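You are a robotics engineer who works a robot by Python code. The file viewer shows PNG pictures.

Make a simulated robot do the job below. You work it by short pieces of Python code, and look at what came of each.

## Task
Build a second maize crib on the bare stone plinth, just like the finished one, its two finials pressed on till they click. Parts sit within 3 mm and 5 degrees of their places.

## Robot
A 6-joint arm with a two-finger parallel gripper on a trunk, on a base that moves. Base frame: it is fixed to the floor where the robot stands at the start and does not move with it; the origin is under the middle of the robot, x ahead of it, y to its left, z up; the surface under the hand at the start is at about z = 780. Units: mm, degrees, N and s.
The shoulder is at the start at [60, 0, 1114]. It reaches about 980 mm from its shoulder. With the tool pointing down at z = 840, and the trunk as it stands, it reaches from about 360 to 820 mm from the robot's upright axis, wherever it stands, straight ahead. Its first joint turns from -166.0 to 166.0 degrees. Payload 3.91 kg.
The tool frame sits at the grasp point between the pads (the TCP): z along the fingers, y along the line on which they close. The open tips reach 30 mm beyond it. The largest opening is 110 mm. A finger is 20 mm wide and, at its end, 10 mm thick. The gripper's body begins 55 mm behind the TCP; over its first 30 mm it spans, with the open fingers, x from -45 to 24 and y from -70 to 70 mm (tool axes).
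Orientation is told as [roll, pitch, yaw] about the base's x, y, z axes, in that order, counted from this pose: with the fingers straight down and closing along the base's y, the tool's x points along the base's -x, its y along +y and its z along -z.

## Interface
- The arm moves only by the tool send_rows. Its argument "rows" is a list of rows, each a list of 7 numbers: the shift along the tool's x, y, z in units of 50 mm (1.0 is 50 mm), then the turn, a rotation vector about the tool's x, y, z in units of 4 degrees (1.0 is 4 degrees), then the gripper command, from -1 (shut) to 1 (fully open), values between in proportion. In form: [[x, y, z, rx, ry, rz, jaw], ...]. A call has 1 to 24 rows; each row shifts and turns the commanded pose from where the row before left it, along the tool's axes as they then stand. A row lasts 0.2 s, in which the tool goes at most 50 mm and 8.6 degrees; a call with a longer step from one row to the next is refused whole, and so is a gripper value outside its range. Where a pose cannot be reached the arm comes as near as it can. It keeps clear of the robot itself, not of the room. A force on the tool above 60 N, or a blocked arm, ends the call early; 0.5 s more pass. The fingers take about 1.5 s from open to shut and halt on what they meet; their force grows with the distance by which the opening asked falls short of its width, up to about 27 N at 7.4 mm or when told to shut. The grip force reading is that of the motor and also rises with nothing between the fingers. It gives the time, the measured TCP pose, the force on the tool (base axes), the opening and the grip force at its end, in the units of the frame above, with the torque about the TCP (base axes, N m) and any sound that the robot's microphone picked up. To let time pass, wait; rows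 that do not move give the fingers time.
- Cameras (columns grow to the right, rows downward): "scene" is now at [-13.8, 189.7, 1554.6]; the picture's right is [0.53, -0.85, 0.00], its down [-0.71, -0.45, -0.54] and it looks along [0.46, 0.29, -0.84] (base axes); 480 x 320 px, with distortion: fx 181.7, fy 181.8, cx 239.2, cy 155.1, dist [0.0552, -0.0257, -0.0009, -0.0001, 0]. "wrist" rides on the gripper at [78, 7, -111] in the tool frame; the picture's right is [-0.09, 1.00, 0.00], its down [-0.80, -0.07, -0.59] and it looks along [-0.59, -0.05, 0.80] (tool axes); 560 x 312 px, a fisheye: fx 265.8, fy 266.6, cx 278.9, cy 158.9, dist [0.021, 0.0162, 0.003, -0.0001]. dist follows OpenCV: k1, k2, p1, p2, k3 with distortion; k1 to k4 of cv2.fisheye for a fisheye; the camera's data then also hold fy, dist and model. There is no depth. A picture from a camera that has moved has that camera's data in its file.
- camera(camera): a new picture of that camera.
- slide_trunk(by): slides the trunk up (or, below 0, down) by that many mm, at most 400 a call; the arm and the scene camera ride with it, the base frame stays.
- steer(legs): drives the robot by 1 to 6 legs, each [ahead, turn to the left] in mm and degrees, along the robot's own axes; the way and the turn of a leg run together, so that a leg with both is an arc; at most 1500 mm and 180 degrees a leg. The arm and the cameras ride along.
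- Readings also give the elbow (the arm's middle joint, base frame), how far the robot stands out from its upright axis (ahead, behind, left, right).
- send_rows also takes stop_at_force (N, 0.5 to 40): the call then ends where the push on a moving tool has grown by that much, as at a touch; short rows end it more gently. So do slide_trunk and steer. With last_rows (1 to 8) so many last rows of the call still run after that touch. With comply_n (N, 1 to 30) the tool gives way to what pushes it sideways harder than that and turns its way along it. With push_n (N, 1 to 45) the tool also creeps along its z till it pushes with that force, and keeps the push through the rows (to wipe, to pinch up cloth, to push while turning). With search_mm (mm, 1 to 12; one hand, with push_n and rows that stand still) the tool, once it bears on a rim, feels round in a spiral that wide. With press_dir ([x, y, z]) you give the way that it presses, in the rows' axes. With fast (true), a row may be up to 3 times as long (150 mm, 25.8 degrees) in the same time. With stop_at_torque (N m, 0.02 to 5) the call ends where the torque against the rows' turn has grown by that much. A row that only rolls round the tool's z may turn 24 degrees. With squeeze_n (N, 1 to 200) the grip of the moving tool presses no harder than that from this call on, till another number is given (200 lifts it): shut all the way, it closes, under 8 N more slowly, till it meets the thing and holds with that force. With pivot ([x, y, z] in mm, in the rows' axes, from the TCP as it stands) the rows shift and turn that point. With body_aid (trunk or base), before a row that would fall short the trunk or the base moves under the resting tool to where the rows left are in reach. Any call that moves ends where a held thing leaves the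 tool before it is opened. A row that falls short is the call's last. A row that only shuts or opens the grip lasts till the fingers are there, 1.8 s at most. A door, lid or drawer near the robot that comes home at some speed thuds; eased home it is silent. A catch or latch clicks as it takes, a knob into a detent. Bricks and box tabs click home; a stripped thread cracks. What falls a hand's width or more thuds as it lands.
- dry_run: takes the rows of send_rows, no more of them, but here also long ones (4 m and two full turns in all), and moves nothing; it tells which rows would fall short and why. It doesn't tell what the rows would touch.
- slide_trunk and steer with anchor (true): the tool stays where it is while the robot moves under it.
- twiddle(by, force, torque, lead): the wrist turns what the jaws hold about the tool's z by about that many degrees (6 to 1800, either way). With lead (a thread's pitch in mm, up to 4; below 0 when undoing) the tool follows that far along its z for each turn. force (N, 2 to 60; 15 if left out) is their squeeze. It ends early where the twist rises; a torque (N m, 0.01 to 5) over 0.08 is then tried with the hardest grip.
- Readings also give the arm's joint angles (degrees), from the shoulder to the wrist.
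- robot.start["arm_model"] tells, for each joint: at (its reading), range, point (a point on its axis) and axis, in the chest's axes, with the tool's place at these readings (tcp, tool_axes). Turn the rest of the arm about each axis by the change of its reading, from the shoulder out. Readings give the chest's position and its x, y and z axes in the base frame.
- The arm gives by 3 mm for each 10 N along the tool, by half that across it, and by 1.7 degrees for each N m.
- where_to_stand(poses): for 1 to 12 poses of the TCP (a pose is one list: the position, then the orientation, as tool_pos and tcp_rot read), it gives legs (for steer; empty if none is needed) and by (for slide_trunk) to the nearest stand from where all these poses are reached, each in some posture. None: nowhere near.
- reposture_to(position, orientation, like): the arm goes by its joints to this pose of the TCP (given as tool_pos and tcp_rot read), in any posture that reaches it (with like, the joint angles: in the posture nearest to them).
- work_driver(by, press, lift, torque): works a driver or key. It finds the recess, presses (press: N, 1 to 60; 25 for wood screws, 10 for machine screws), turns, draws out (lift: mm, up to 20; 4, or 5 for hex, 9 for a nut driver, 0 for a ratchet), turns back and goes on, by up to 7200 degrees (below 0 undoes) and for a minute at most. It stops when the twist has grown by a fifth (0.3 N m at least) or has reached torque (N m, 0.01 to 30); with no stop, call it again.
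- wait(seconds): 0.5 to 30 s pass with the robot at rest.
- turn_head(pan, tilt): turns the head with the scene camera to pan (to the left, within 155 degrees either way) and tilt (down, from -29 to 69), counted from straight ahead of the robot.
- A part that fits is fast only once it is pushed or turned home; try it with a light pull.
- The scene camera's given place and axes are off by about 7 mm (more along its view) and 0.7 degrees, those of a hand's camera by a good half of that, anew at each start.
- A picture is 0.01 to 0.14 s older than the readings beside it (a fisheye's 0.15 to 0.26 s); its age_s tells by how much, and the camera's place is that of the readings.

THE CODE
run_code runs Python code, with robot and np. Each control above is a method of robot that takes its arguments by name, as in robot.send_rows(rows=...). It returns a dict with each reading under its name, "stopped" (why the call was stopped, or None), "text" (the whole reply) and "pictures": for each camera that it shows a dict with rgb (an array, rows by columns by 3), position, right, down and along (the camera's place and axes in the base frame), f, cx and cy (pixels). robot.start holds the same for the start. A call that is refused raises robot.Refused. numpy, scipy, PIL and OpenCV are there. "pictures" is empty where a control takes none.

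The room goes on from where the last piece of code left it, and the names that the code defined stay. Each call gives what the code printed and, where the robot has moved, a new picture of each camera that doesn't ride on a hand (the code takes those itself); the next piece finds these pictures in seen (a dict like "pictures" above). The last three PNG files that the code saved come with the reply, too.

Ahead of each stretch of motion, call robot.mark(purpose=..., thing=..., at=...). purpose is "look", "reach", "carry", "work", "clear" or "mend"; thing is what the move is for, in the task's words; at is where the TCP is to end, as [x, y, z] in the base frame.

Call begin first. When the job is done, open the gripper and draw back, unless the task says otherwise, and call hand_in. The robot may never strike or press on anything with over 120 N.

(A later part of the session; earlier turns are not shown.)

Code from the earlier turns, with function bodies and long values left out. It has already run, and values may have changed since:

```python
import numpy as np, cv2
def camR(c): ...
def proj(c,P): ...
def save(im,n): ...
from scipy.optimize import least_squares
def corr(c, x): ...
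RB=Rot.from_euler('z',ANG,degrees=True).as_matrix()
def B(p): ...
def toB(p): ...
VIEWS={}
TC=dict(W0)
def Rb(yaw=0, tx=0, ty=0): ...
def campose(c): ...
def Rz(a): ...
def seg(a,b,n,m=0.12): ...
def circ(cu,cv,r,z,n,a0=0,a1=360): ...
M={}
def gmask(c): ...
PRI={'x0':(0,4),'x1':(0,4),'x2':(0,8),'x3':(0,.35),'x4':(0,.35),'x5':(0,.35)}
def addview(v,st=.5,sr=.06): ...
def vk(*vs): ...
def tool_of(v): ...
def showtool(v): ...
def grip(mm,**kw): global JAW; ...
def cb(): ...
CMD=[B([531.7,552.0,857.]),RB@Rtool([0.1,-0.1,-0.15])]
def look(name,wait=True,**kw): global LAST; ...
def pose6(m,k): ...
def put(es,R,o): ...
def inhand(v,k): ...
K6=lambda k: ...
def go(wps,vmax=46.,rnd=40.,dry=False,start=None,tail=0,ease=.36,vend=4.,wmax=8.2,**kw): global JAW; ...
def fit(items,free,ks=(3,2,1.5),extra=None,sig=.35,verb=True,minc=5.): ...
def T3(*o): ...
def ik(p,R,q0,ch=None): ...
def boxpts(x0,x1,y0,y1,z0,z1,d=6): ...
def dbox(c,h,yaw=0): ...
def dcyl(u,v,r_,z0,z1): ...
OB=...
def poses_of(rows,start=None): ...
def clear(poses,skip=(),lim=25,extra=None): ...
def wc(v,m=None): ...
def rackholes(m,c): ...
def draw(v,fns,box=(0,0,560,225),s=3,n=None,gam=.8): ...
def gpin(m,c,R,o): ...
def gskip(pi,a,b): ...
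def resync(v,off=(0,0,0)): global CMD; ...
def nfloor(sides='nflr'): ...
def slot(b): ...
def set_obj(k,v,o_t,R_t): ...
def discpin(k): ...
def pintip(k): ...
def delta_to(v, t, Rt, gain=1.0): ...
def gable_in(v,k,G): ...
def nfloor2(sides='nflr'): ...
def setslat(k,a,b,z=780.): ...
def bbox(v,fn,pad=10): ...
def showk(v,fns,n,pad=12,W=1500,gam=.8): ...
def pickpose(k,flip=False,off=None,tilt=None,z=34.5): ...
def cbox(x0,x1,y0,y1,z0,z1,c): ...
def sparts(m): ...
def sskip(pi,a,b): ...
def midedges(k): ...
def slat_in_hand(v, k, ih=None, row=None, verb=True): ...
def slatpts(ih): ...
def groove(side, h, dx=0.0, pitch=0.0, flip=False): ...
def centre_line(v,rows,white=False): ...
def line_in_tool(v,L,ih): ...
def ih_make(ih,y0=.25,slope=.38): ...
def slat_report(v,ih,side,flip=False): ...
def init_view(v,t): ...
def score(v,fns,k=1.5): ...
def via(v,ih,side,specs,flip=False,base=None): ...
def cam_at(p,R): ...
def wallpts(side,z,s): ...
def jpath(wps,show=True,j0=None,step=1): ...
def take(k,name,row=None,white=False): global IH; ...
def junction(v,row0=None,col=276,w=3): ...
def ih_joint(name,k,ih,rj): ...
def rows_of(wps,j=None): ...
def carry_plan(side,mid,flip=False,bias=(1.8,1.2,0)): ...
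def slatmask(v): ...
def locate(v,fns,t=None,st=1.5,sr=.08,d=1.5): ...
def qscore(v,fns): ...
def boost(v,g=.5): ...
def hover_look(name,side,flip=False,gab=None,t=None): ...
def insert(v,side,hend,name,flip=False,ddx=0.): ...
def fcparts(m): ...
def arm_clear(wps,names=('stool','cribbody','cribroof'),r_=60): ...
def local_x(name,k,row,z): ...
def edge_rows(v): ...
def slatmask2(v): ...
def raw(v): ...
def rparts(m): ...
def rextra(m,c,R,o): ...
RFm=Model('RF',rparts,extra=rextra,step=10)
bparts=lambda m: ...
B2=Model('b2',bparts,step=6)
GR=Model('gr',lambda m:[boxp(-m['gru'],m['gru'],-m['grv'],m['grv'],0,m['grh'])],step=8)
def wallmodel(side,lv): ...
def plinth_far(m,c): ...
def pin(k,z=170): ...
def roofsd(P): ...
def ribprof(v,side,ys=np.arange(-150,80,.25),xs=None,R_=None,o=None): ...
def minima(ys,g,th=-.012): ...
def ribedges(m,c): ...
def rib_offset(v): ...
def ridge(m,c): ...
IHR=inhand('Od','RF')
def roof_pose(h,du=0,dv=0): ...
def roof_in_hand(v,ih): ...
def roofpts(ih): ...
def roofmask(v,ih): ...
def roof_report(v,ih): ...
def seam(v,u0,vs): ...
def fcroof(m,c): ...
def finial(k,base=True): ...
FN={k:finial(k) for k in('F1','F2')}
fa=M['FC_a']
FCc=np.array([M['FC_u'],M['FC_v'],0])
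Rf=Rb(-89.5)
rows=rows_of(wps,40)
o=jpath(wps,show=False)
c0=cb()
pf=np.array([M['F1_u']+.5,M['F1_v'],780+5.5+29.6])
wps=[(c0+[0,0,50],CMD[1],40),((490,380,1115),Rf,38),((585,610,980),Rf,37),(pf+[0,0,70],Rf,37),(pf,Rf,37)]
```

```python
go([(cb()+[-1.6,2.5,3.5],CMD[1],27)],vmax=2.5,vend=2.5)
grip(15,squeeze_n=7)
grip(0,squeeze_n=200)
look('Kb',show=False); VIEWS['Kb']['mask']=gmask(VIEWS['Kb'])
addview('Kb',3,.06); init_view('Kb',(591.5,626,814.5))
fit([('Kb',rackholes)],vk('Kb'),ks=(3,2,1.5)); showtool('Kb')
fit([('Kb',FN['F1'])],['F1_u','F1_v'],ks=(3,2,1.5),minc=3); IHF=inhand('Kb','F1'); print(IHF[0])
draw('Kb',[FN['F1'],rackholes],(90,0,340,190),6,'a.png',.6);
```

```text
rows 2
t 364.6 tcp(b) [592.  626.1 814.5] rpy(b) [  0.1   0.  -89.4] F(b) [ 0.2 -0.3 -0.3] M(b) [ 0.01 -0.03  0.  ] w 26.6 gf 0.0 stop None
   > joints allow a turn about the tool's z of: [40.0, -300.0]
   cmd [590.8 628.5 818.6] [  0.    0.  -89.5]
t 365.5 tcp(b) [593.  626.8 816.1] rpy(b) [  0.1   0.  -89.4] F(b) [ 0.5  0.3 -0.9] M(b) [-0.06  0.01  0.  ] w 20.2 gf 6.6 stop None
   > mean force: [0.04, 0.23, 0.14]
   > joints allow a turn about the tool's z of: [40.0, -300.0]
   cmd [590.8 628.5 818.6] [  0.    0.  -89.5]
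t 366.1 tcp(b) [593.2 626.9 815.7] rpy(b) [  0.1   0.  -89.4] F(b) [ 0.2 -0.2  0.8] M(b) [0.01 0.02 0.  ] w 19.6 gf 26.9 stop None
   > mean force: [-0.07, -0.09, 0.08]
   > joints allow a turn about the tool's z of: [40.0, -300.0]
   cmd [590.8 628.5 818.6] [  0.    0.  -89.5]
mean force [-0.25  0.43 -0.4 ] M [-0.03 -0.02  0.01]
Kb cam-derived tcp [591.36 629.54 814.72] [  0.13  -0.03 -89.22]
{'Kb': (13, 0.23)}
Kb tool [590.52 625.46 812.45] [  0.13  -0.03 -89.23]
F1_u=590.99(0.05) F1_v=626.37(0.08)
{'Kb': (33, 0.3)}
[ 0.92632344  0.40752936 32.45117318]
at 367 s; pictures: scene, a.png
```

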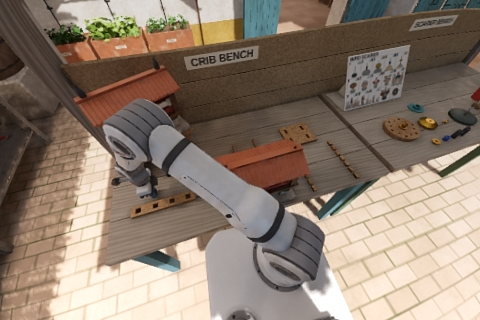

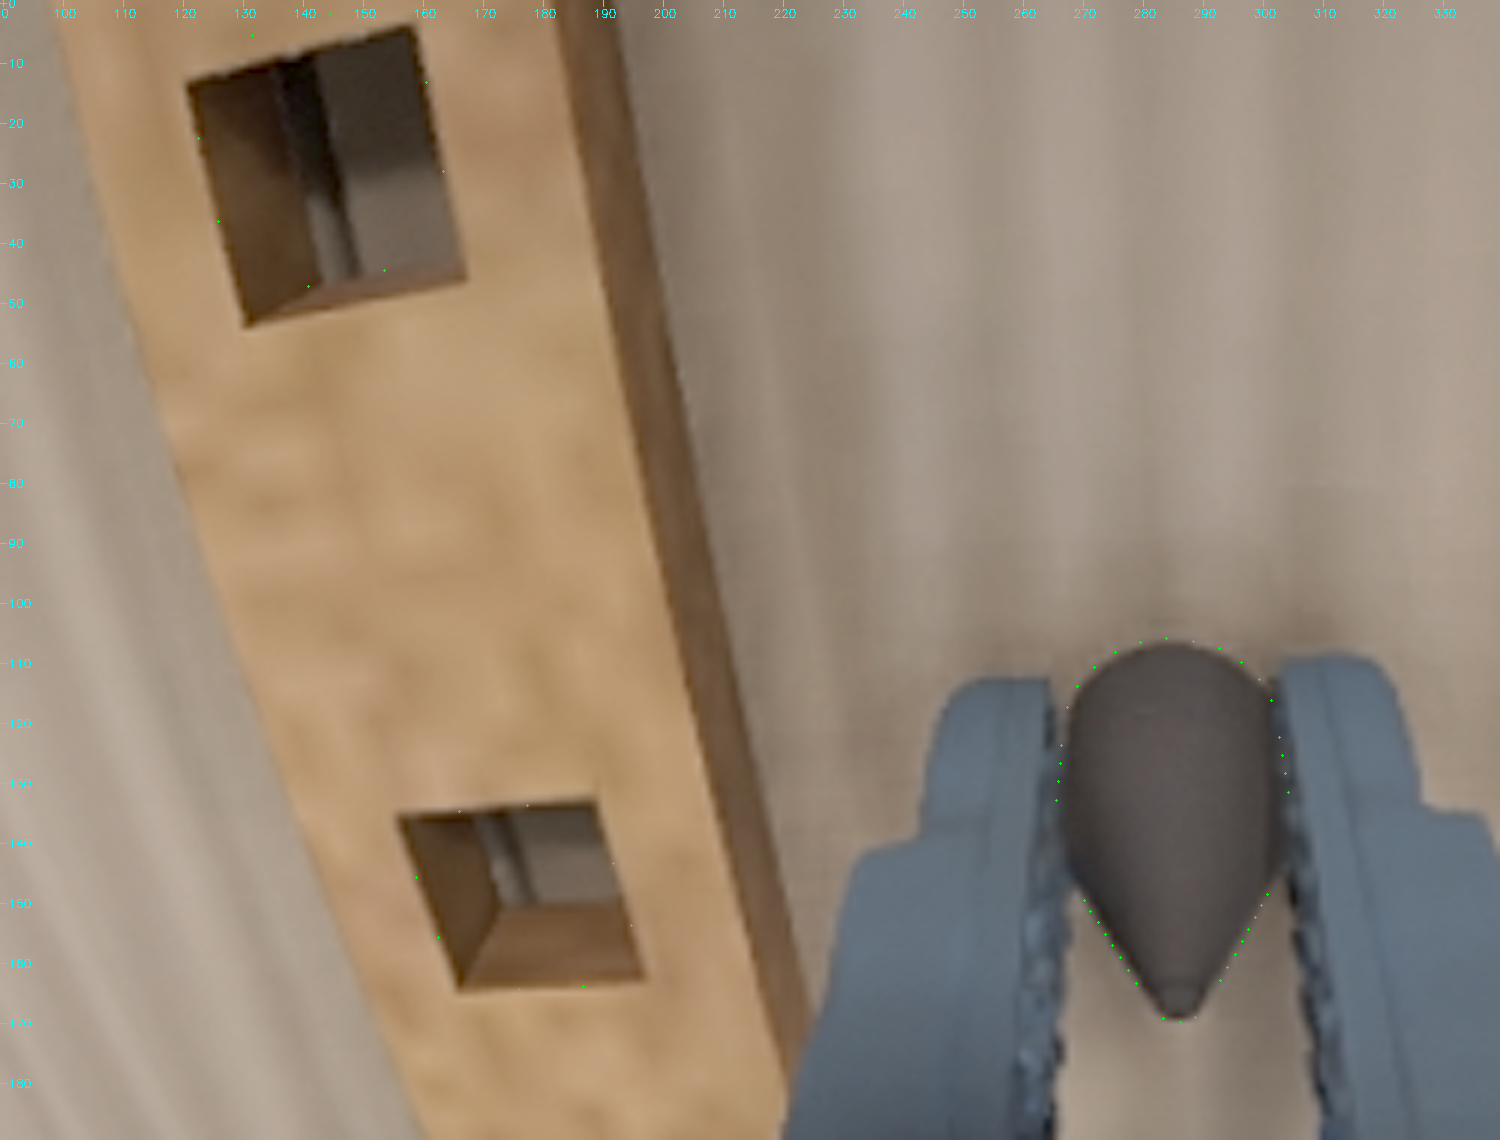

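```python
def corners(k): return [np.array([M[k+'_u']+a*10.3,M[k+'_v']+b*10.3,795.6]) for a,b in[(-1,1),(1,1),(1,-1),(-1,-1)]]
def pnp(v,P,q):
    addview(v,3,.06); ks=vk(v)
    def f(x):
        M.update(zip(ks,x)); return np.r_[((proj(wc(v),np.array(P)@RB.T)-np.array(q))/.3).ravel(),x[3:]/.06]
    s=least_squares(f,np.zeros(6),diff_step=None,x_scale=[1,1,1,.1,.1,.1]); f(s.x); print('res',np.abs(s.fun[:-3]*.3).max().round(2)); showtool(v)
c4,c3=corners('p4'),corners('p3')
pnp('Ka',[c4[0],c4[2],c4[3]]+c3,[(113.3,8.5),(161.2,42),(123.3,50.3),(149.7,134.2),(183.6,131.2),(192.7,162.7),(160.5,164.8)])
fit([('Ka',FN['F1'])],['F1_u','F1_v','fr','fH','ft','fh1'],ks=(2,1.5))
pnp('Kb',c4+c3,[(120.3,13),(158.5,3.7),(167.2,46.2),(130.2,54.2),(155.6,135.4),(188.8,132.5),(197.1,162.6),(165.6,164.9)])
fit([('Kb',FN['F1'])],['F1_u','F1_v'],ks=(3,2,1.5),minc=3); IHF=inhand('Kb','F1'); print(IHF[0])
draw('Kb',[FN['F1']],(240,90,330,180),9,'a.png',.6);
```

```text
res 1.05
Ka tool [593.61 624.56 812.3 ] [  0.1    0.14 -89.26]
F1_u=592.36(0.04) F1_v=626.62(0.14) fr=10.39(0.08) fH=40.03(0.90) ft=2.90(0.53) fh1=18.21(0.46)
{'Ka': (35, 0.11)}
res 1.2
Kb tool [592.49 627.77 816.15] [  0.16  -0.06 -89.22]
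F1_u=592.91(0.05) F1_v=626.55(0.07)
{'Kb': (34, 0.25)}
[-1.18431268  0.30444048 36.15310885]
at 367 s; pictures: a.png
```

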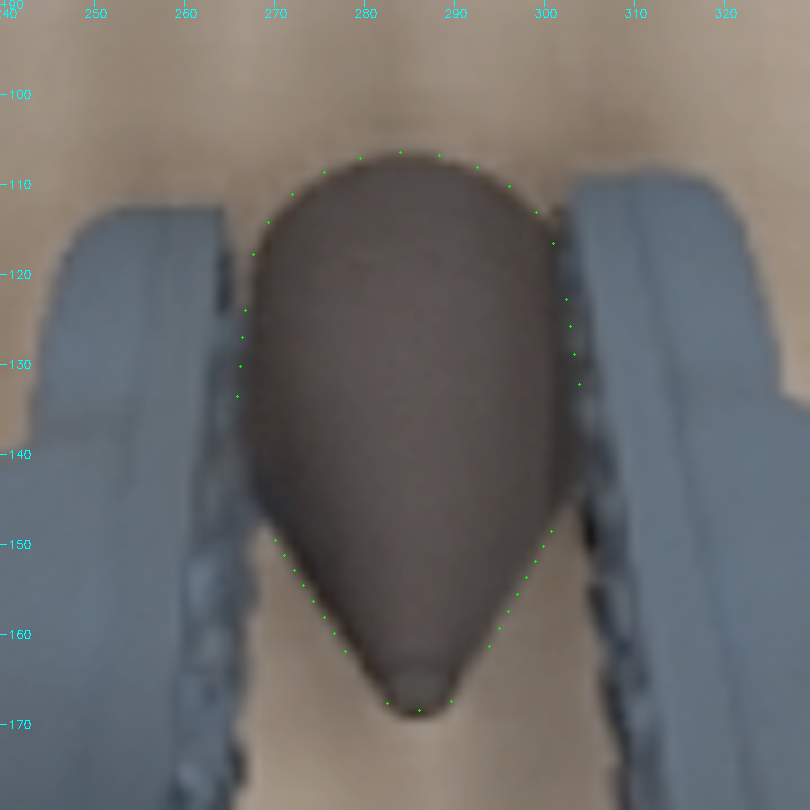

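```python
M.update(fr=10.25,ft=2.1,fH=41.,fh1=17.5)
IHF=(np.array([-.9,.3,35.6]),IHF[1]); OB.pop('fin1',None)
CMD[0]=B([592.3,627.8,815.8])
RT=M['N_z']+160.8
def fin_pose(pinxy,h,ih,Rt): # h: height of the finial's base over the ridge
    return np.r_[pinxy[:2],RT+h]-toB(Rt@ih[0]),Rt
Rf=CMD[1].copy(); PR=np.array([468.9,40.6]); PL=np.array([466.7,303.9])
ph,_=fin_pose(PR,34,IHF,Rf); c0=cb(); print(ph)
wps=[(c0+[0,0,80],Rf),((560,560,1040),Rf),((490,380,1135),Rf),(ph+[0,30,22],Rf),(ph,Rf)]
finpts=lambda ih: boxpts(-10,10,-10,10,0,41,4)@ih[1].T+ih[0]
rows=rows_of(wps); clear(poses_of(rows),extra=finpts(IHF),lim=35); print(len(rows)); arm_clear(wps); o=jpath(wps+[(ph-[0,0,40],Rf)],show=False); print(o.min(0).round(0),o.max(0).round(0))
robot.mark(purpose='carry',thing='finial',at=list(B(fin_pose(PR,0,IHF,Rf)[0])))
go(wps)
look('Kc',show=False); VIEWS['Kc']['mask']=gmask(VIEWS['Kc']); set_obj('F1','Kc',*IHF)
draw('Kc',[RFm,FN['F1'],B2,GR],(0,0,560,225),3,'a.png',.7); draw('Kc',[],(230,50,340,180),7,'b.png',.6);
```

```text
[ 468.59215754   41.49734777 1114.55577596]
[((13.9, 0), ('held', 'table')), ((19.5, 0), ('tips', 'table')), ((24.8, 24), ('held', 'g2pin')), ((27.4, 0), ('tips', 'rack')), ((27.6, 0), ('held', 'rack')), ((30.4, 24), ('tips', 'g2pin')), ((32.3, 24), ('held', 'roof')), ((33.1, 0), ('body', 'leg1')), ((33.1, 0), ('body', 'stool'))]
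25
forearm {'stool': (78, 0), 'cribbody': (59, 0), 'cribroof': (51, 2)}
[-50.  -9.  92.   0.  34.  58.   0.] [ 26.  54. 133.   0.  56. 134.   0.]
rows 25
t 372.4 tcp(b) [ 469.2   43.2 1115.2] rpy(b) [  0.1   0.1 -89.4] F(b) [ 0.3 -0.   0.1] M(b) [-0.01  0.03 -0.01] w 19.6 gf 26.6 stop None
   > joints allow a turn about the tool's z of: [110.0, -230.0]
   cmd [ 468.6   41.5 1114.6] [  0.    0.  -89.5]
mean force [0.22 0.01 0.7 ] M [0.035 0.007 0.03 ]
Traceback (most recent call last):
  File "code183", line 14, in <module>
    look('Kc',show=False); VIEWS['Kc']['mask']=gmask(VIEWS['Kc']); set_obj('F1','Kc',*IHF)
    ~~~~^^^^^^^^^^^^^^^^^
  File "code26", line 6, in look
    c=_look(name,**kw); addview(name,.6,.06); return c
  File "code11", line 65, in look
    p,a=campose(c); print(name,'cam-derived tcp',p.round(2),a.round(2))
        ~~~~~~~^^^
  File "code11", line 62, in campose
    R=camR(c).T@RT; return toB(c['position']-R@CT),rpy_of(RB.T@R)
      ~~~~~~~~~^~~
ValueError: matmul: Input operand 1 does not have enough dimensions (has 0, gufunc core with signature (n?,k),(k,m?)->(n?,m?) requires 1)
at 373 s; pictures: scene
```

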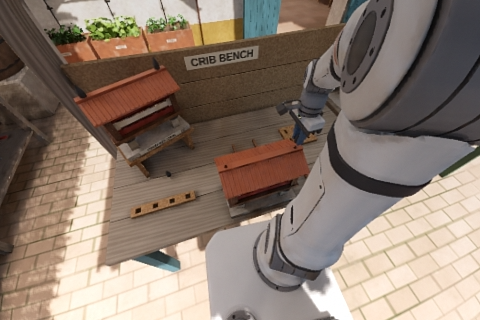

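```python
RIDGE=M['N_z']+160.8
def fin_pose(pinxy,h,ih,Rt): return np.r_[pinxy[:2],RIDGE+h]-toB(Rt@ih[0]),Rt
RT=camR(corr(TC,np.array([M['x%d'%i] for i in range(6)]))); print(campose(VIEWS['Kb']))
look('Kc',wait=False,show=False); VIEWS['Kc']['mask']=gmask(VIEWS['Kc']); set_obj('F1','Kc',*IHF)
draw('Kc',[RFm,FN['F1'],B2,GR],(0,0,560,225),3,'a.png',.7); draw('Kc',[],(230,50,340,180),7,'b.png',.6);
```

```text
(array([591.04044022, 628.80862006, 815.26101921]), array([  0.33584115,  -0.43944114, -89.75532152]))
Kc cam-derived tcp [ 466.07   43.47 1115.82] [  0.41  -0.35 -89.86]
at 373 s; pictures: a.png, b.png
```

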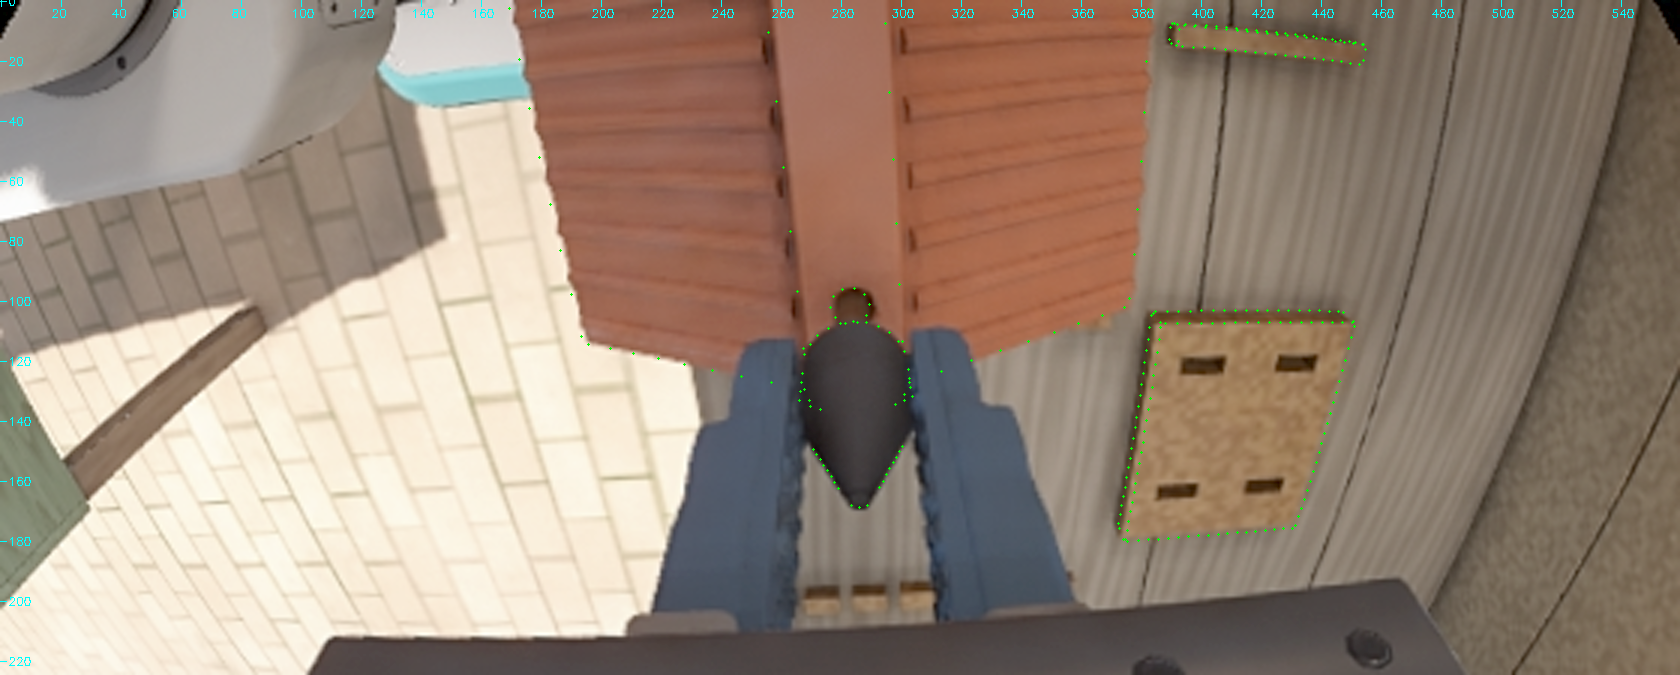

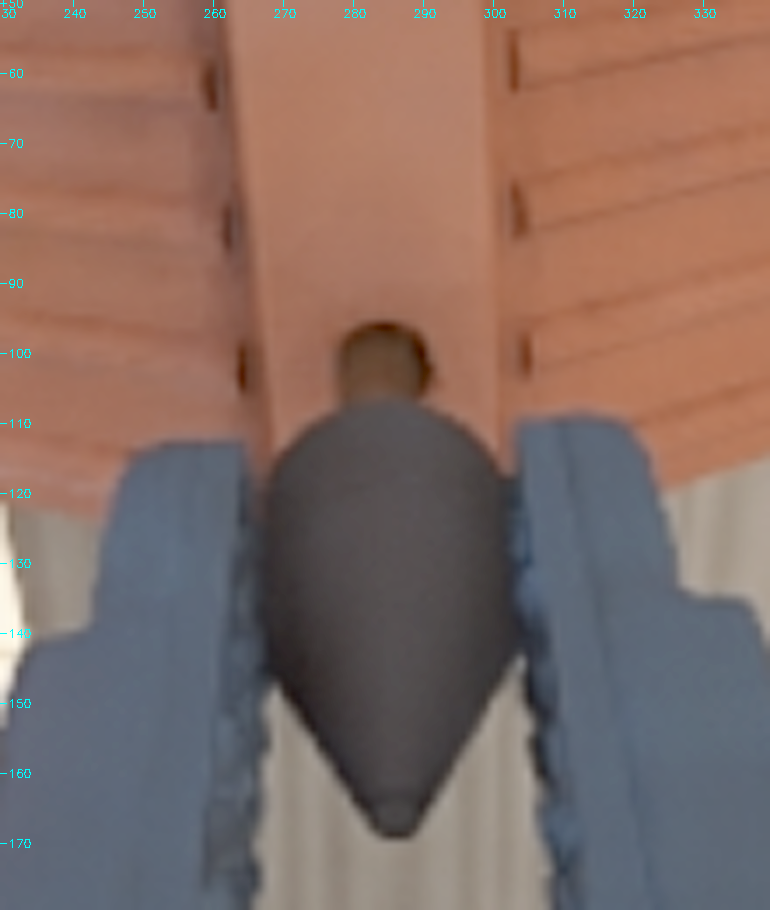

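```python
RT=camR(TC); print(campose(VIEWS['Kb'])); showtool('Kb')
def finmask(v):
    m=gmask(VIEWS[v]).astype(np.uint8); c=wc(v); p,R=tool_of(v)
    a=np.radians(np.arange(0,360,20)); P=np.vstack([np.stack([r_*np.cos(a),r_*np.sin(a),np.full_like(a,z)],1) for r_,z in[(10.4,0),(10.4,17.5),(2.2,41)]])
    q=proj(c,p+(P@IHF[1].T+IHF[0])@R.T); cv2.fillConvexPoly(m,cv2.convexHull(q.round().astype(np.int32)),1); VIEWS[v]['mask']=cv2.dilate(m,np.ones((3,3)))>0
def ridge2(m,c):
    y=np.linspace(-158,158,100); es=[(np.stack([np.full_like(y,s*m['Rr2']),y,np.full_like(y,m['RH'])],1),np.tile([0,1.,0],(100,1))) for s in(1,-1)]
    R_,o=pose6(m,'RF'); return put(es,R_,o)
def hole_edge(g):
    def fn(m,c):
        R_,o=pose6(m,'RF'); p=R_.T@(toB(c['position'])-o)-[0,g*m['Rhv'],0]; a=np.degrees(np.arctan2(p[1],p[0]))
        return put(circ(0,g*m['Rhv'],m['Rhr'],m['RH'],12,a-95,a+95),R_,o)
    return fn
def roof_outline(m,c):
    es=[]
    for s in(1,-1):
        es.append(seg([s*m['RW'],-150,m['Re']],[s*m['RW'],150,m['Re']],36))
        for g in(1,-1): es.append(seg([s*84,g*m['RL'],m['Re']+(m['RW']-84)*m['Rsl']],[s*18,g*m['RL'],m['Re']+(m['RW']-18)*m['Rsl']],10))
    R_,o=pose6(m,'RF'); return put(es,R_,o)
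finmask('Kc'); M['Rr2']=11.9
locate('Kc',[ridge2,roof_outline,hole_edge(-1),B2,GR],cb()+[0,1,0],sr=.06)
def fin_report(v,g):
    p,R=tool_of(v); f=toB(p+R@IHF[0]); R_,o=pose6(M,'RF'); h=o+R_@[0,g*M['Rhv'],M['RH']]; print('finial base - hole',(f-h).round(2),'lean',np.degrees((RB.T@R@IHF[1][:,2])[:2]).round(2)); return f-h
fin_report('Kc',-1)
fit([('Kc',ridge2),('Kc',roof_outline),('Kc',hole_edge(-1))],vk('Kc')[:3],ks=(1.5,),minc=3); fin_report('Kc',-1)
draw('Kc',[ridge2,roof_outline,hole_edge(-1)],(180,40,390,140),8,'a.png',.6);
```

```text
(array([591.35987939, 629.5433695 , 814.72155914]), array([  0.12821069,  -0.02733514, -89.223755  ]))
Kb tool [592.49 627.77 816.15] [  0.16  -0.06 -89.22]
{'Kc': (220, 0.24)}
score 135.5 raw [ 466.4   44.2 1115.3]
Kc tool [ 465.33   44.75 1116.43] [  0.34   0.01 -89.24]
finial base - hole [-0.27  2.54 36.41] lean [-0.19 -0.07]
{'Kc': (92, 0.24)}
finial base - hole [-0.3   2.38 36.03] lean [-0.19 -0.07]
at 373 s; pictures: a.png
```

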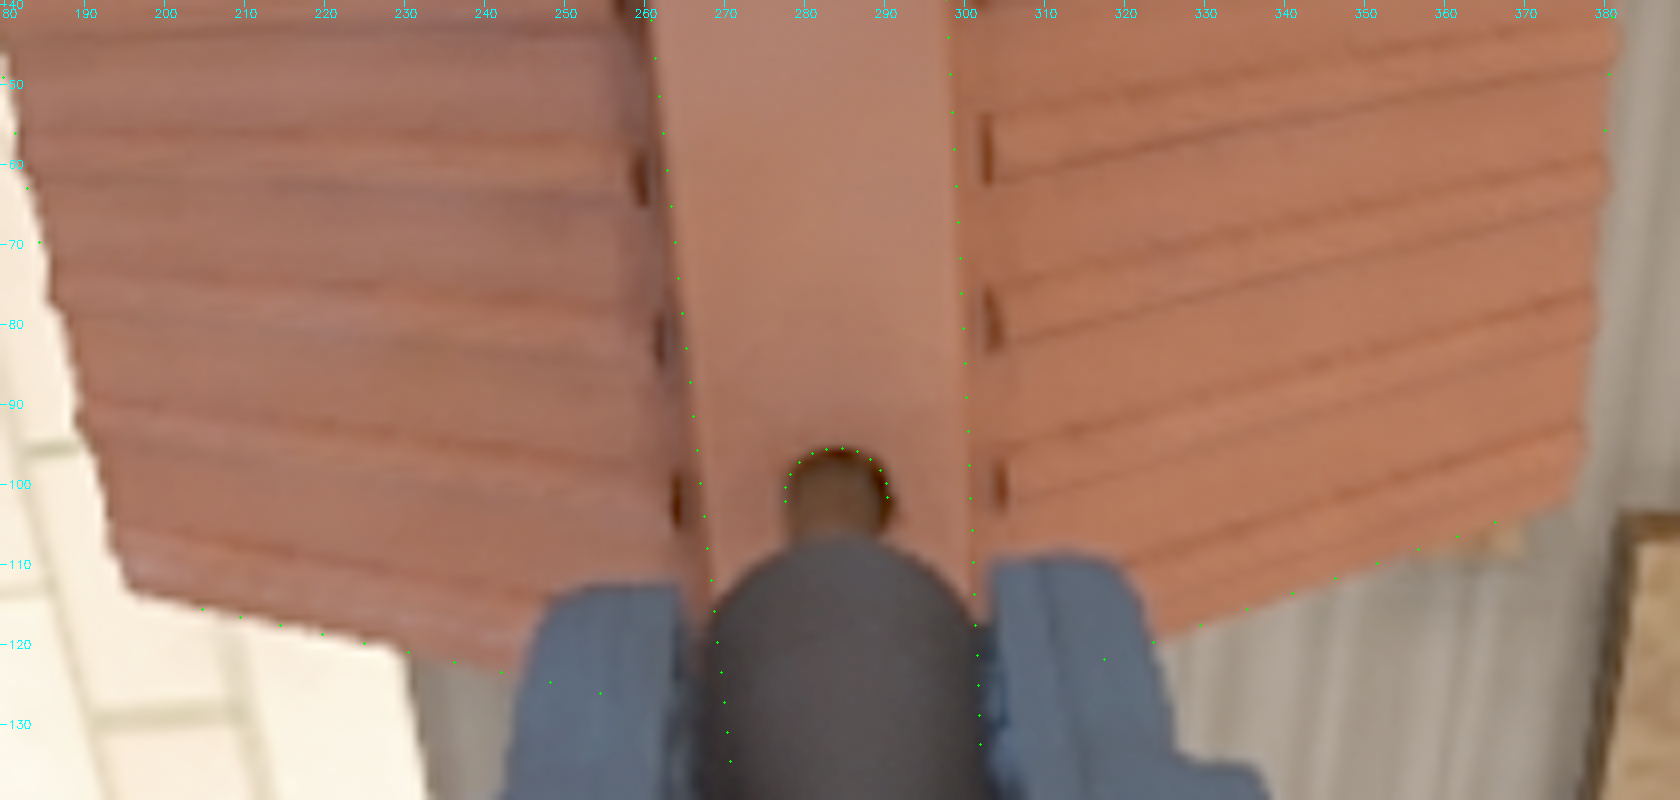

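```python
C0=cb(); go([(cb()+[0,-1.9,-21],CMD[1])],vmax=9,vend=3)
look('Kd',show=False); finmask('Kd'); addview('Kd',2,.06); init_view('Kd',toB(tool_of('Kc')[0])+cb()-C0)
fit([('Kd',ridge2),('Kd',roof_outline)],vk('Kd'),ks=(3,2,1.5),minc=3); showtool('Kd'); fin_report('Kd',-1)
def rib_off2(v,lo,hi):
    out=[]
    for s in(-1,1):
        ys,g=ribprof(v,s,np.arange(lo,hi,.25)); mi=np.array(minima(ys,g)); out+=[((a+b)/2%16)-8 for a,b in zip(mi[:-1],mi[1:]) if 4.5<b-a<7]
    print(v,'rib offsets',np.round(out,2))
rib_off2('Kc',-130,-55); rib_off2('Kd',-130,-55)
draw('Kd',[ridge2,roof_outline,hole_edge(-1)],(160,40,410,150),6,'a.png',.6);
```

```text
rows 5
t 374.2 tcp(b) [ 468.6   40.2 1093.3] rpy(b) [  0.1   0.  -89.4] F(b) [ 0.1 -0.7 -0.5] M(b) [ 0.01 -0.03  0.  ] w 19.6 gf 27.2 stop None
   > joints allow a turn about the tool's z of: [110.0, -230.0]
   cmd [ 468.6   39.6 1093.6] [  0.    0.  -89.5]
mean force [-1.01  0.43 -0.1 ] M [-0.008 -0.018  0.04 ]
Kd cam-derived tcp [ 465.7    41.44 1094.6 ] [  0.1   -0.01 -89.36]
{'Kd': (72, 0.12)}
Kd tool [ 465.12   42.41 1094.34] [  0.11  -0.01 -89.35]
finial base - hole [-0.62  0.19 14.31] lean [ 0.04 -0.05]
Kc rib offsets [0.5  0.5  0.5  0.62 0.25 0.38 0.38 0.5 ]
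Kd rib offsets [0.62 0.75 0.75 1.   0.5  0.5  0.62 0.62]
at 375 s; pictures: scene, a.png
```

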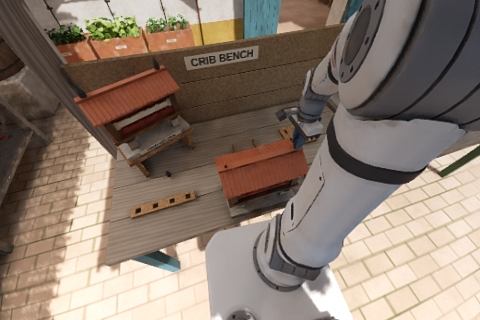

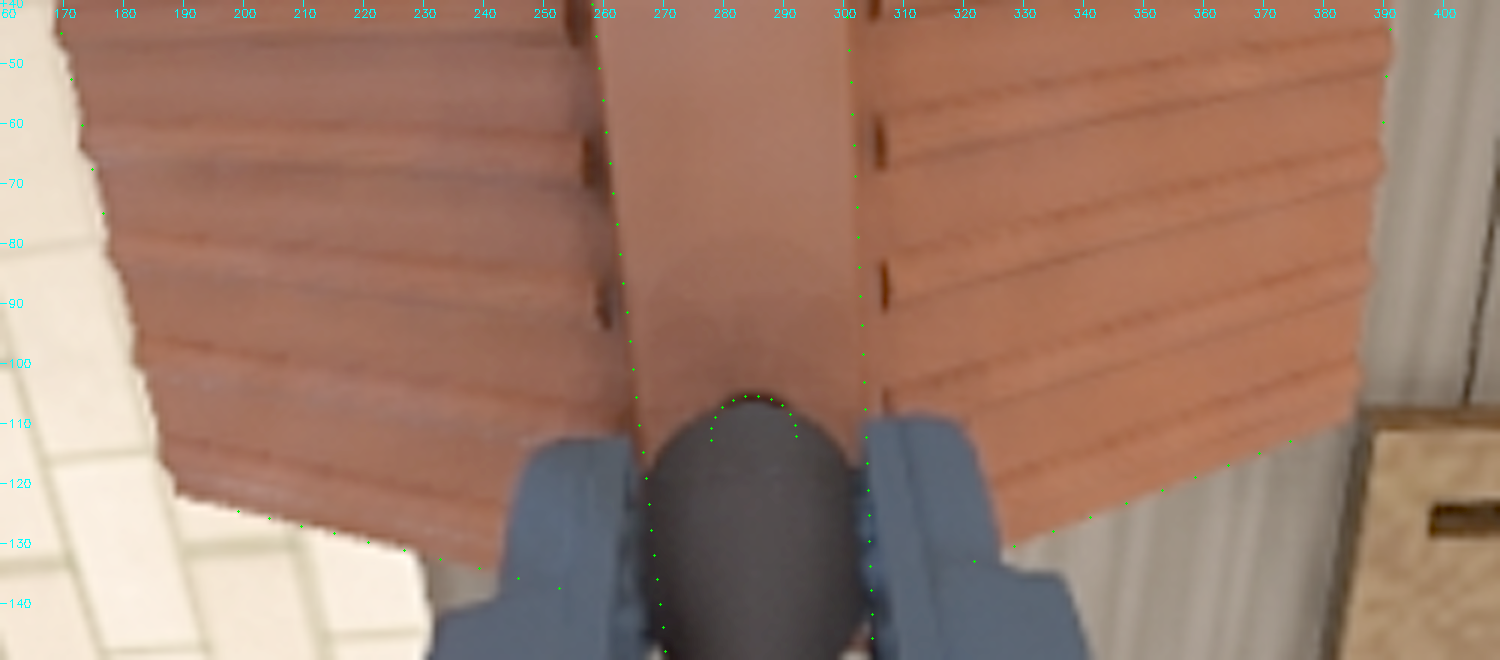

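```python
C0=cb(); r=go([(cb()+[.25,.15,-3],CMD[1]),(cb()+[.25,.15,-16.5],CMD[1])],vmax=2.2,vend=2.2,rnd=.5,stop_at_force=5.)
print(r['text'][-300:])
look('Ke',show=False); finmask('Ke'); addview('Ke',2,.06); init_view('Ke',toB(tool_of('Kd')[0])+cb()-C0)
fit([('Ke',ridge2),('Ke',roof_outline)],vk('Ke'),ks=(3,2,1.5),minc=3); showtool('Ke'); fin_report('Ke',-1)
save(np.hstack([draw(v,[],(235,85,335,180),7,None,.6) for v in('Kd','Ke')]),'a.png')
```

```text
rows 8
t 376.9 tcp(b) [ 467.6   40.5 1080. ] rpy(b) [  0.    0.  -89.4] F(b) [0.1 0.4 1.4] M(b) [ 0.03  0.05 -0.01] w 19.6 gf 26.6 stop stopped in row 8: the force on the tool changed by as much as was asked; the commanded pose now lies on the row's line, as far along as the tool got
   > joints allow a turn about the tool's z of: [110.0, -230.0]
   > heard: snap
   > stopped in row 8: the force on the tool changed by as much as was asked; the commanded pose now lies on the row's line, as far along as the tool got
   cmd [ 468.8   39.7 1080. ] [  0.    0.  -89.5]
 position: [18.1, 251.6, 1114.8]
chest axes: [[0.9538, 0.3005, 0.0], [-0.3005, 0.9538, 0.0], [0.0, 0.0, 1.0]]
head pan, tilt: [-11.9, 51.9]
heard: snap
stopped in row 8: the force on the tool changed by as much as was asked; the commanded pose now lies on the row's line, as far along as the tool got
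mean force [ 0.04 -0.67  0.8 ] M [ 0.005 -0.013 -0.01 ]
Ke cam-derived tcp [ 465.69   41.98 1080.91] [ -0.     0.07 -89.26]
{'Ke': (73, 0.16)}
Ke tool [ 465.07   41.92 1081.42] [  0.05   0.06 -89.29]
finial base - hole [-0.72 -0.25  1.4 ] lean [ 0.11 -0.12]
at 377 s; pictures: scene, a.png
```

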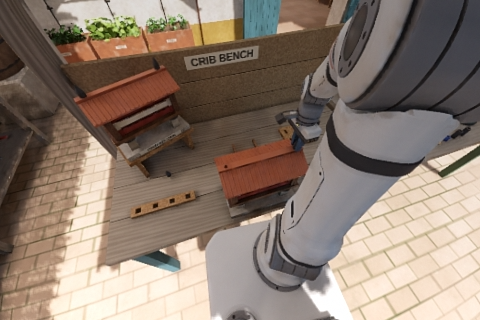

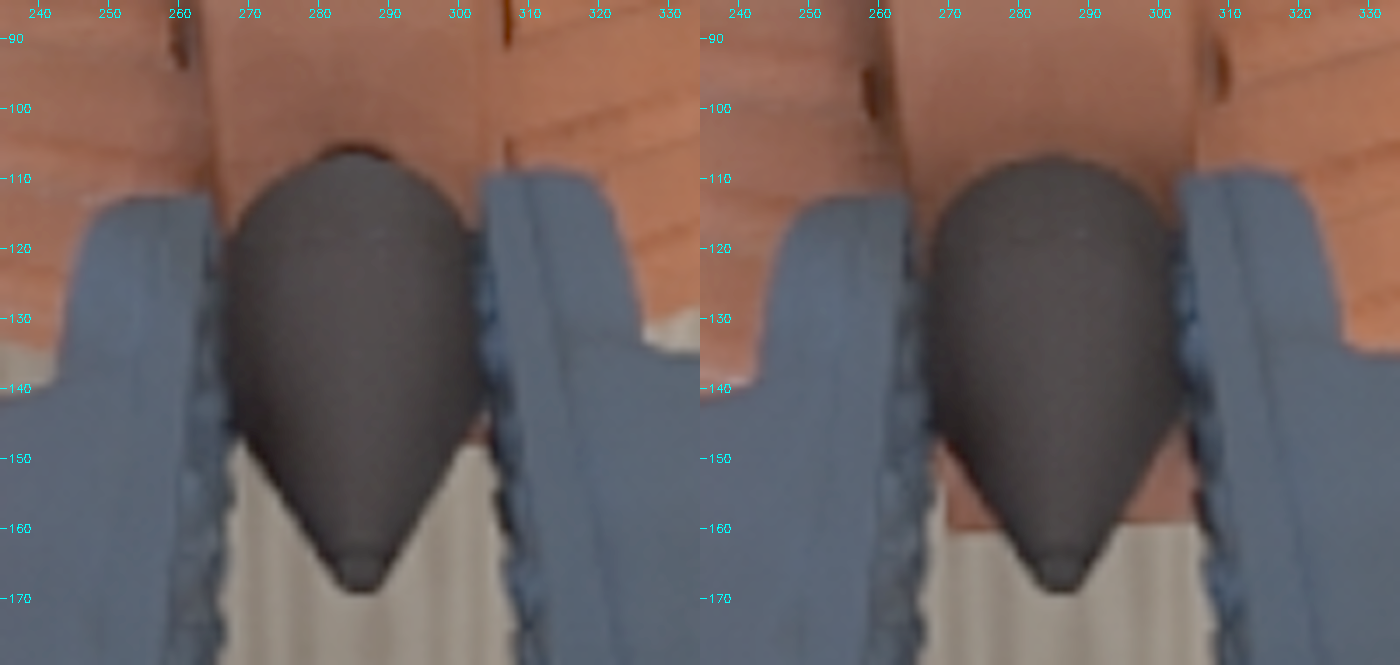

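```python
robot.mark(purpose='work',thing='finial',at=list(B(cb())))
z0=cb()
r=go([(z0+[0,0,-4],CMD[1])],vmax=2,vend=2,tail=2)
r=go([(z0+[0,0,1.4],CMD[1])],vmax=2,vend=2,tail=3)
look('Kf',show=False); finmask('Kf'); addview('Kf',2,.06); init_view('Kf',toB(tool_of('Ke')[0]))
fit([('Kf',ridge2),('Kf',roof_outline)],vk('Kf'),ks=(3,2,1.5),minc=3); showtool('Kf'); fin_report('Kf',-1)
save(np.hstack([draw(v,[],(235,85,335,180),7,None,.6) for v in('Ke','Kf')]),'a.png')
```

```text
rows 4
t 378.3 tcp(b) [ 467.5   40.1 1080. ] rpy(b) [  0.2   0.  -89.4] F(b) [3.  1.7 8.3] M(b) [0.03 0.05 0.01] w 19.6 gf 26.8 stop None
   > mean force: [1.88, 2.0, 8.99]
   > joints allow a turn about the tool's z of: [110.0, -230.0]
   cmd [ 468.8   39.7 1076. ] [  0.    0.  -89.5]
rows 6
t 379.6 tcp(b) [ 467.1   40.6 1080.2] rpy(b) [  0.2   0.  -89.4] F(b) [-0.   0.7 -5.7] M(b) [-0.   -0.06 -0.03] w 19.6 gf 27.3 stop None
   > mean force: [0.99, 0.2, -4.94]
   > joints allow a turn about the tool's z of: [110.0, -230.0]
   cmd [ 468.8   39.7 1081.4] [  0.    0.  -89.5]
mean force [ 0.87 -1.02 -5.8 ] M [-0.03 -0.02  0.03]
Kf cam-derived tcp [ 465.87   41.24 1080.98] [  0.16  -0.01 -89.28]
{'Kf': (72, 0.16)}
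Kf tool [ 464.92   42.09 1081.48] [  0.17  -0.01 -89.27]
finial base - hole [-0.79 -0.13  1.46] lean [-0.01 -0.05]
at 380 s; pictures: scene, a.png
```

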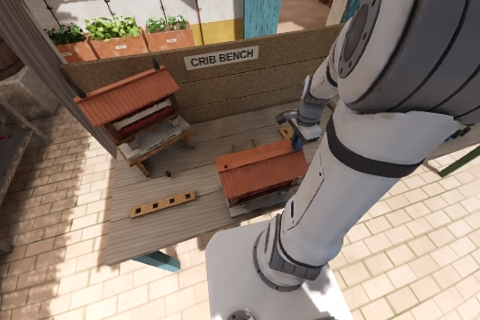

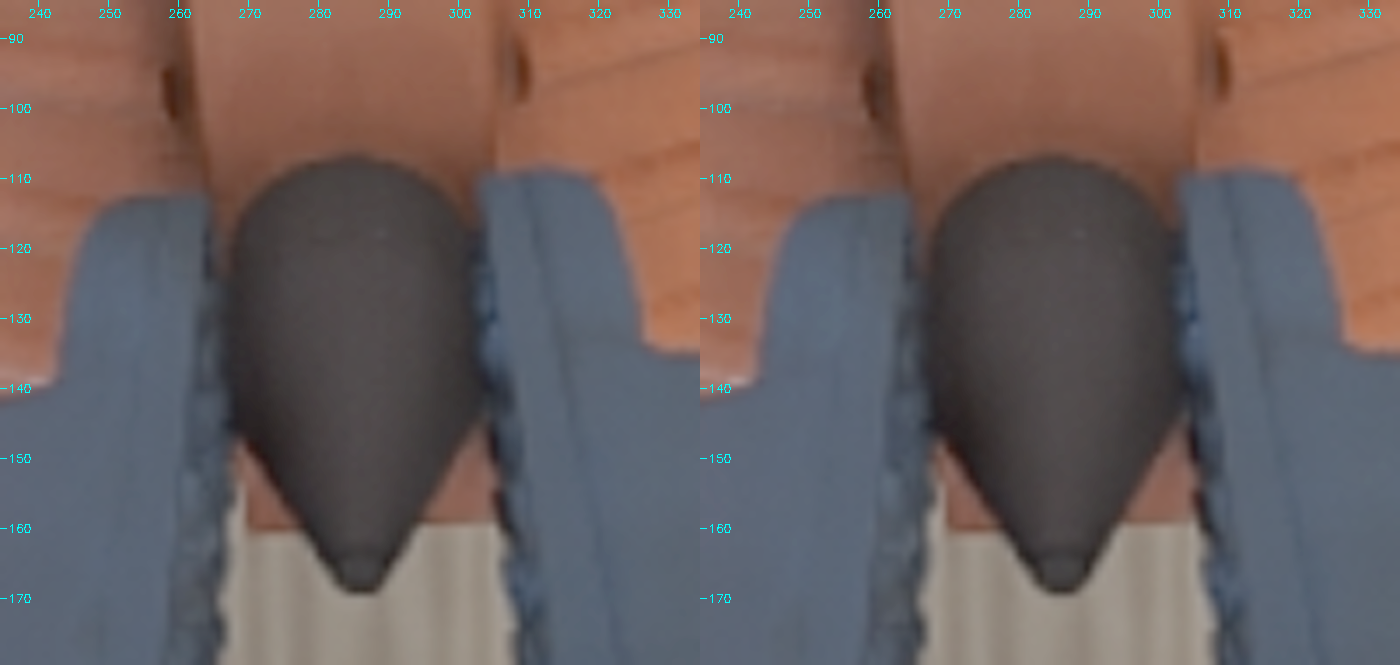

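```python
OB['finR']=dcyl(PR[0],PR[1],10.5,RIDGE,RIDGE+41); M.update(RF_u=467.9,RF_v=172.25,RF_z=M['N_z']+101,RF_a=.55,RF_rx=0.,RF_ry=0.)
R2_=Rb(25,0,-10); nn=Rz(25)@[1,0,0]
# the finial's axis passes between the pads 22 mm along the fingers
pf=np.array([M['F2_u'],M['F2_v'],780+35.5])-nn*22*np.sin(np.radians(10)); print(pf)
c0=z0.copy()
wps=[(c0+[0,0,62],CMD[1],36),((540,250,1130),Rb(-45,0,-4),37),(pf-nn*70+[0,0,190],Rb(15,0,-10),37),(pf-nn*24+[0,0,50],R2_,37),(pf,R2_,37)]
rows=rows_of(wps,36); clear(poses_of(rows),lim=40); print(len(rows)); arm_clear(wps); o=jpath(wps,show=False); print(o.min(0).round(0),o.max(0).round(0)); go(wps,dry=True)
for yaw in(25,0,-30,-60):
    Rt=Rb(yaw,0,-10); q,e=ik(B([463,302,1080]),Rt,[-15,0,0,135,0,40,0]); print(yaw,q.round(0),round(e,2))
```

```text
[674.3045644  556.02263838 815.5       ]
[((4.2, 25), ('tips', 'table')), ((7.5, 0), ('tips', 'finR')), ((8.0, 20), ('tips', 'fin2')), ((8.0, 24), ('fingers', 'fin2')), ((11.1, 0), ('fingers', 'finR')), ((17.4, 0), ('tips', 'g2pin')), ((20.0, 25), ('body', 'stool')), ((20.2, 0), ('tips', 'roof')), ((25.7, 25), ('body', 'leg1')), ((27.9, 25), ('wrist', 'stool')), ((32.8, 25), ('fingers', 'table')), ((35.3, 25), ('body', 'fplinth')), ((36.5, 0), ('tips', 'g2')), ((38.9, 25), ('wrist', 'fplinth'))]
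26
forearm {'stool': (60, 25), 'cribbody': (51, 25), 'cribroof': (73, 17)}
[-41.  -5.  95.  -7.  21.  14.   0.] [ 26.  54. 131.   0.  56.  58.   0.]
every row is in reach
25 [-20.  -9.   0. 144.   3.  35. -13.] 0.0
0 [-23.  -9.   0. 143.  -5.  36.  22.] 0.0
-30 [-27.  -7.   0. 142. -12.  39.  60.] 0.0
-60 [-28.  -5.   0. 140. -14.  45.  93.] 0.0
at 380 s; pictures: scene
```

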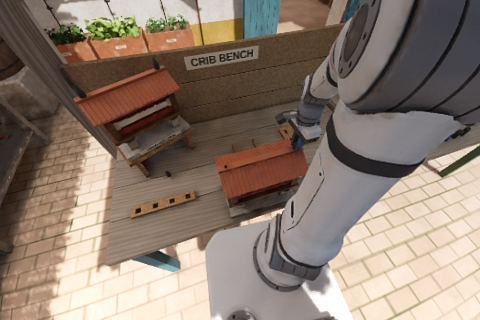

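```python
robot.mark(purpose='clear',thing='finial',at=list(B(c0+[0,0,62])))
grip(36)
robot.mark(purpose='reach',thing='second finial',at=list(B(pf)))
go(wps,vmax=49,ease=.42)
look('Kg',show=False); VIEWS['Kg']['mask']=gmask(VIEWS['Kg'])
draw('Kg',[FN['F2'],rackholes],(0,0,560,225),3,'a.png',.7); draw('Kg',[FN['F2']],(230,70,340,190),7,'b.png',.6);
```

```text
t 381.1 tcp(b) [ 467.4   40.3 1080.4] rpy(b) [  0.1   0.  -89.4] F(b) [-0.7  0.1 -0.2] M(b) [ 0.01  0.03 -0.03] w 35.5 gf 0.1 stop None
   > mean force: [0.37, -0.21, -0.19]
   > joints allow a turn about the tool's z of: [110.0, -230.0]
   cmd [ 468.8   39.7 1081.4] [  0.    0.  -89.5]
rows 24
t 386.3 tcp(b) [672.9 554.6 817. ] rpy(b) [ 0.2 -9.7 25.2] F(b) [ 0.  -1.   0.2] M(b) [-0.02 -0.   -0.02] w 36.6 gf 0.1 stop None
   > joints allow a turn about the tool's z of: [160.0, -180.0]
   cmd [674.3 556.  815.5] [ -0. -10.  25.]
mean force [ 0.38  0.38 -0.7 ] M [0.004 0.009 0.   ]
Kg cam-derived tcp [675.15 555.91 817.31] [ 0.2  -9.75 25.05]
at 387 s; pictures: scene, a.png, b.png
```

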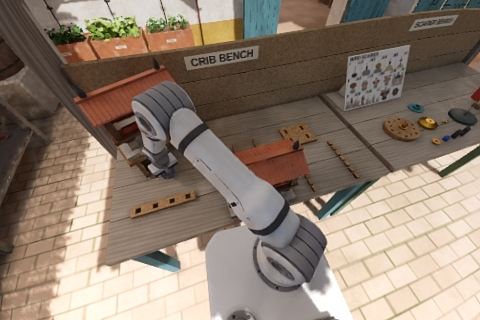

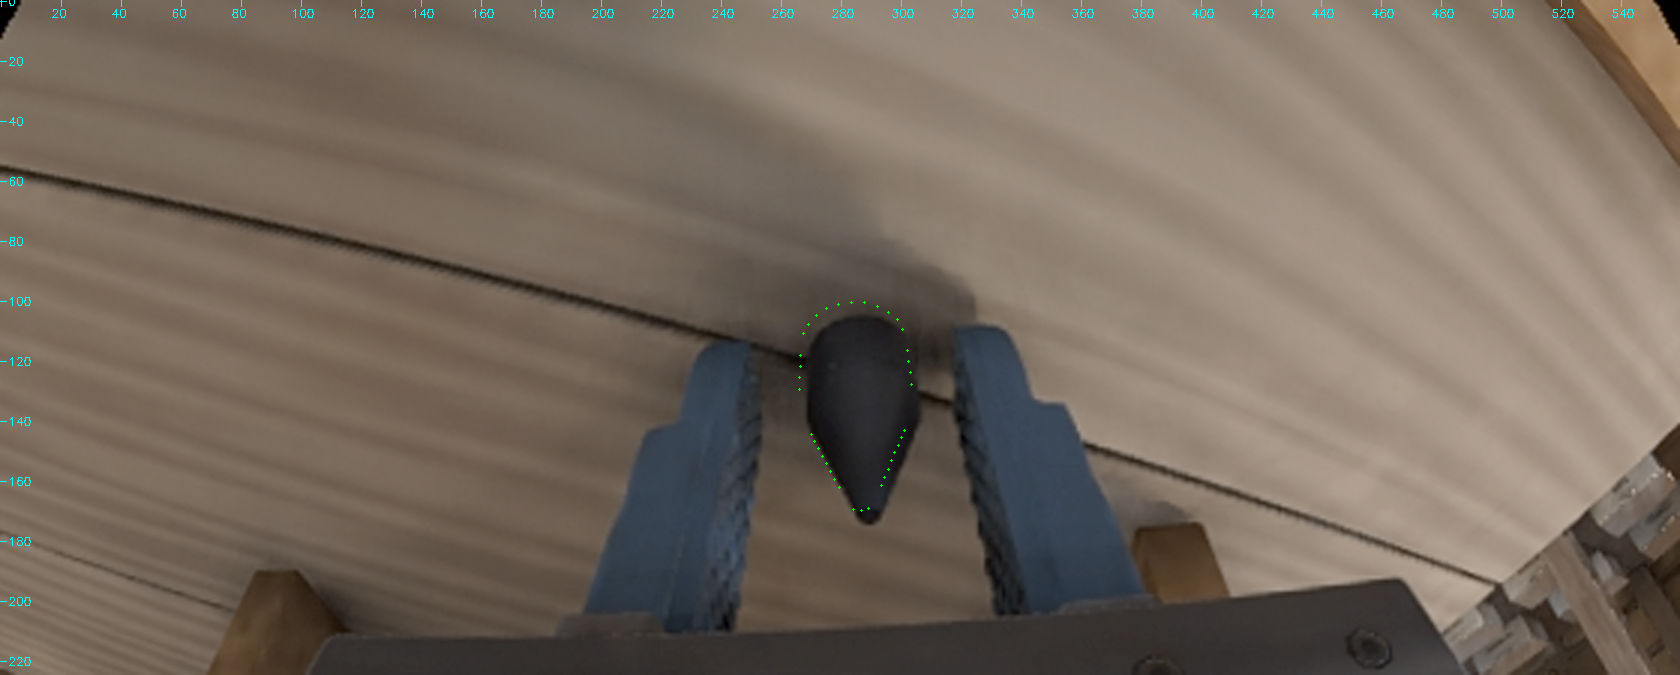

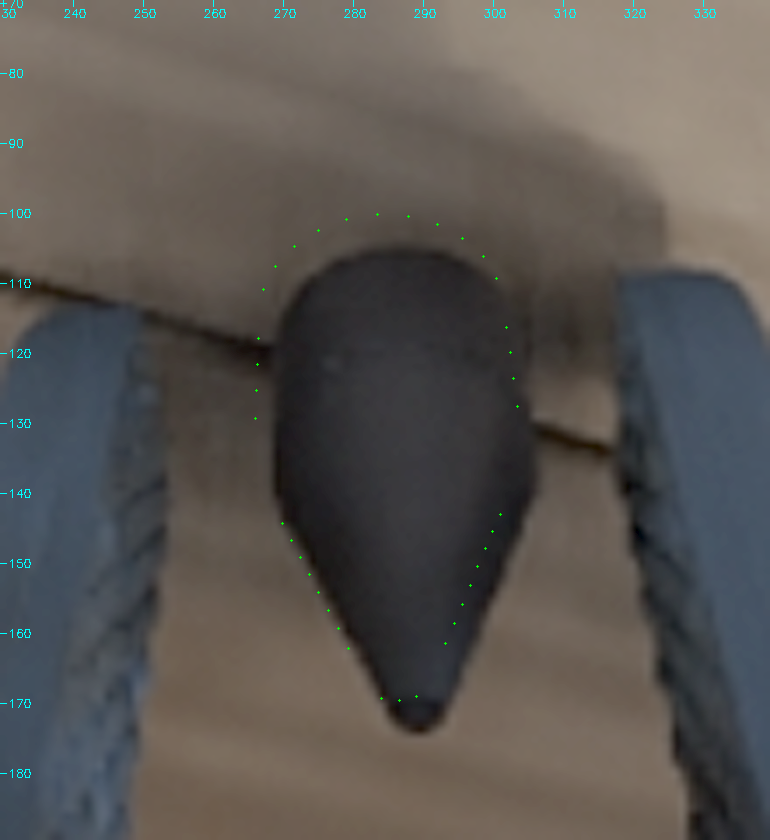

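```python
for z in(815.5,816.5,817.5):
    addview('Kg',3,.06); init_view('Kg',(672,554,z)); PRI2={k:PRI[k] for k in vk('Kg')}
    u0,v0=M['F2_u'],M['F2_v']; fit([('Kg',FN['F2'])],['F2_u','F2_v'],ks=(4,3,2,1.5)); ih=inhand('Kg','F2'); print(z,ih[0].round(2),'axis at z=22',(ih[0]+ih[1][:,2]*(22-ih[0][2])/ih[1][2,2]).round(2)); M.update(F2_u=u0,F2_v=v0)
addview('Kg',3,.06); init_view('Kg',(672,554,816.5)); fit([('Kg',FN['F2'])],vk('Kg')[:3],ks=(4,3,2,1.5)); showtool('Kg'); print(seam('Kg',684,[620,640,500,470]))
```

```text
F2_u=675.51(0.09) F2_v=557.50(0.05)
{'Kg': (35, 0.19)}
815.5 [ 1.42  1.56 35.78] axis at z=22 [-0.95  1.61 22.  ]
F2_u=676.37(0.08) F2_v=557.86(0.05)
{'Kg': (35, 0.08)}
816.5 [ 0.67  1.52 36.93] axis at z=22 [-1.9   1.57 22.  ]
F2_u=677.21(0.09) F2_v=558.21(0.06)
{'Kg': (34, 0.26)}
817.5 [-0.05  1.48 38.07] axis at z=22 [-2.81  1.54 22.  ]
{'Kg': (35, 0.1)}
Kg tool [673.53 553.83 816.34] [ 0.2  -9.75 25.05]
[682.4 682.2 682.2 682.4]
at 387 s; pictures: none, as the robot has not moved
```

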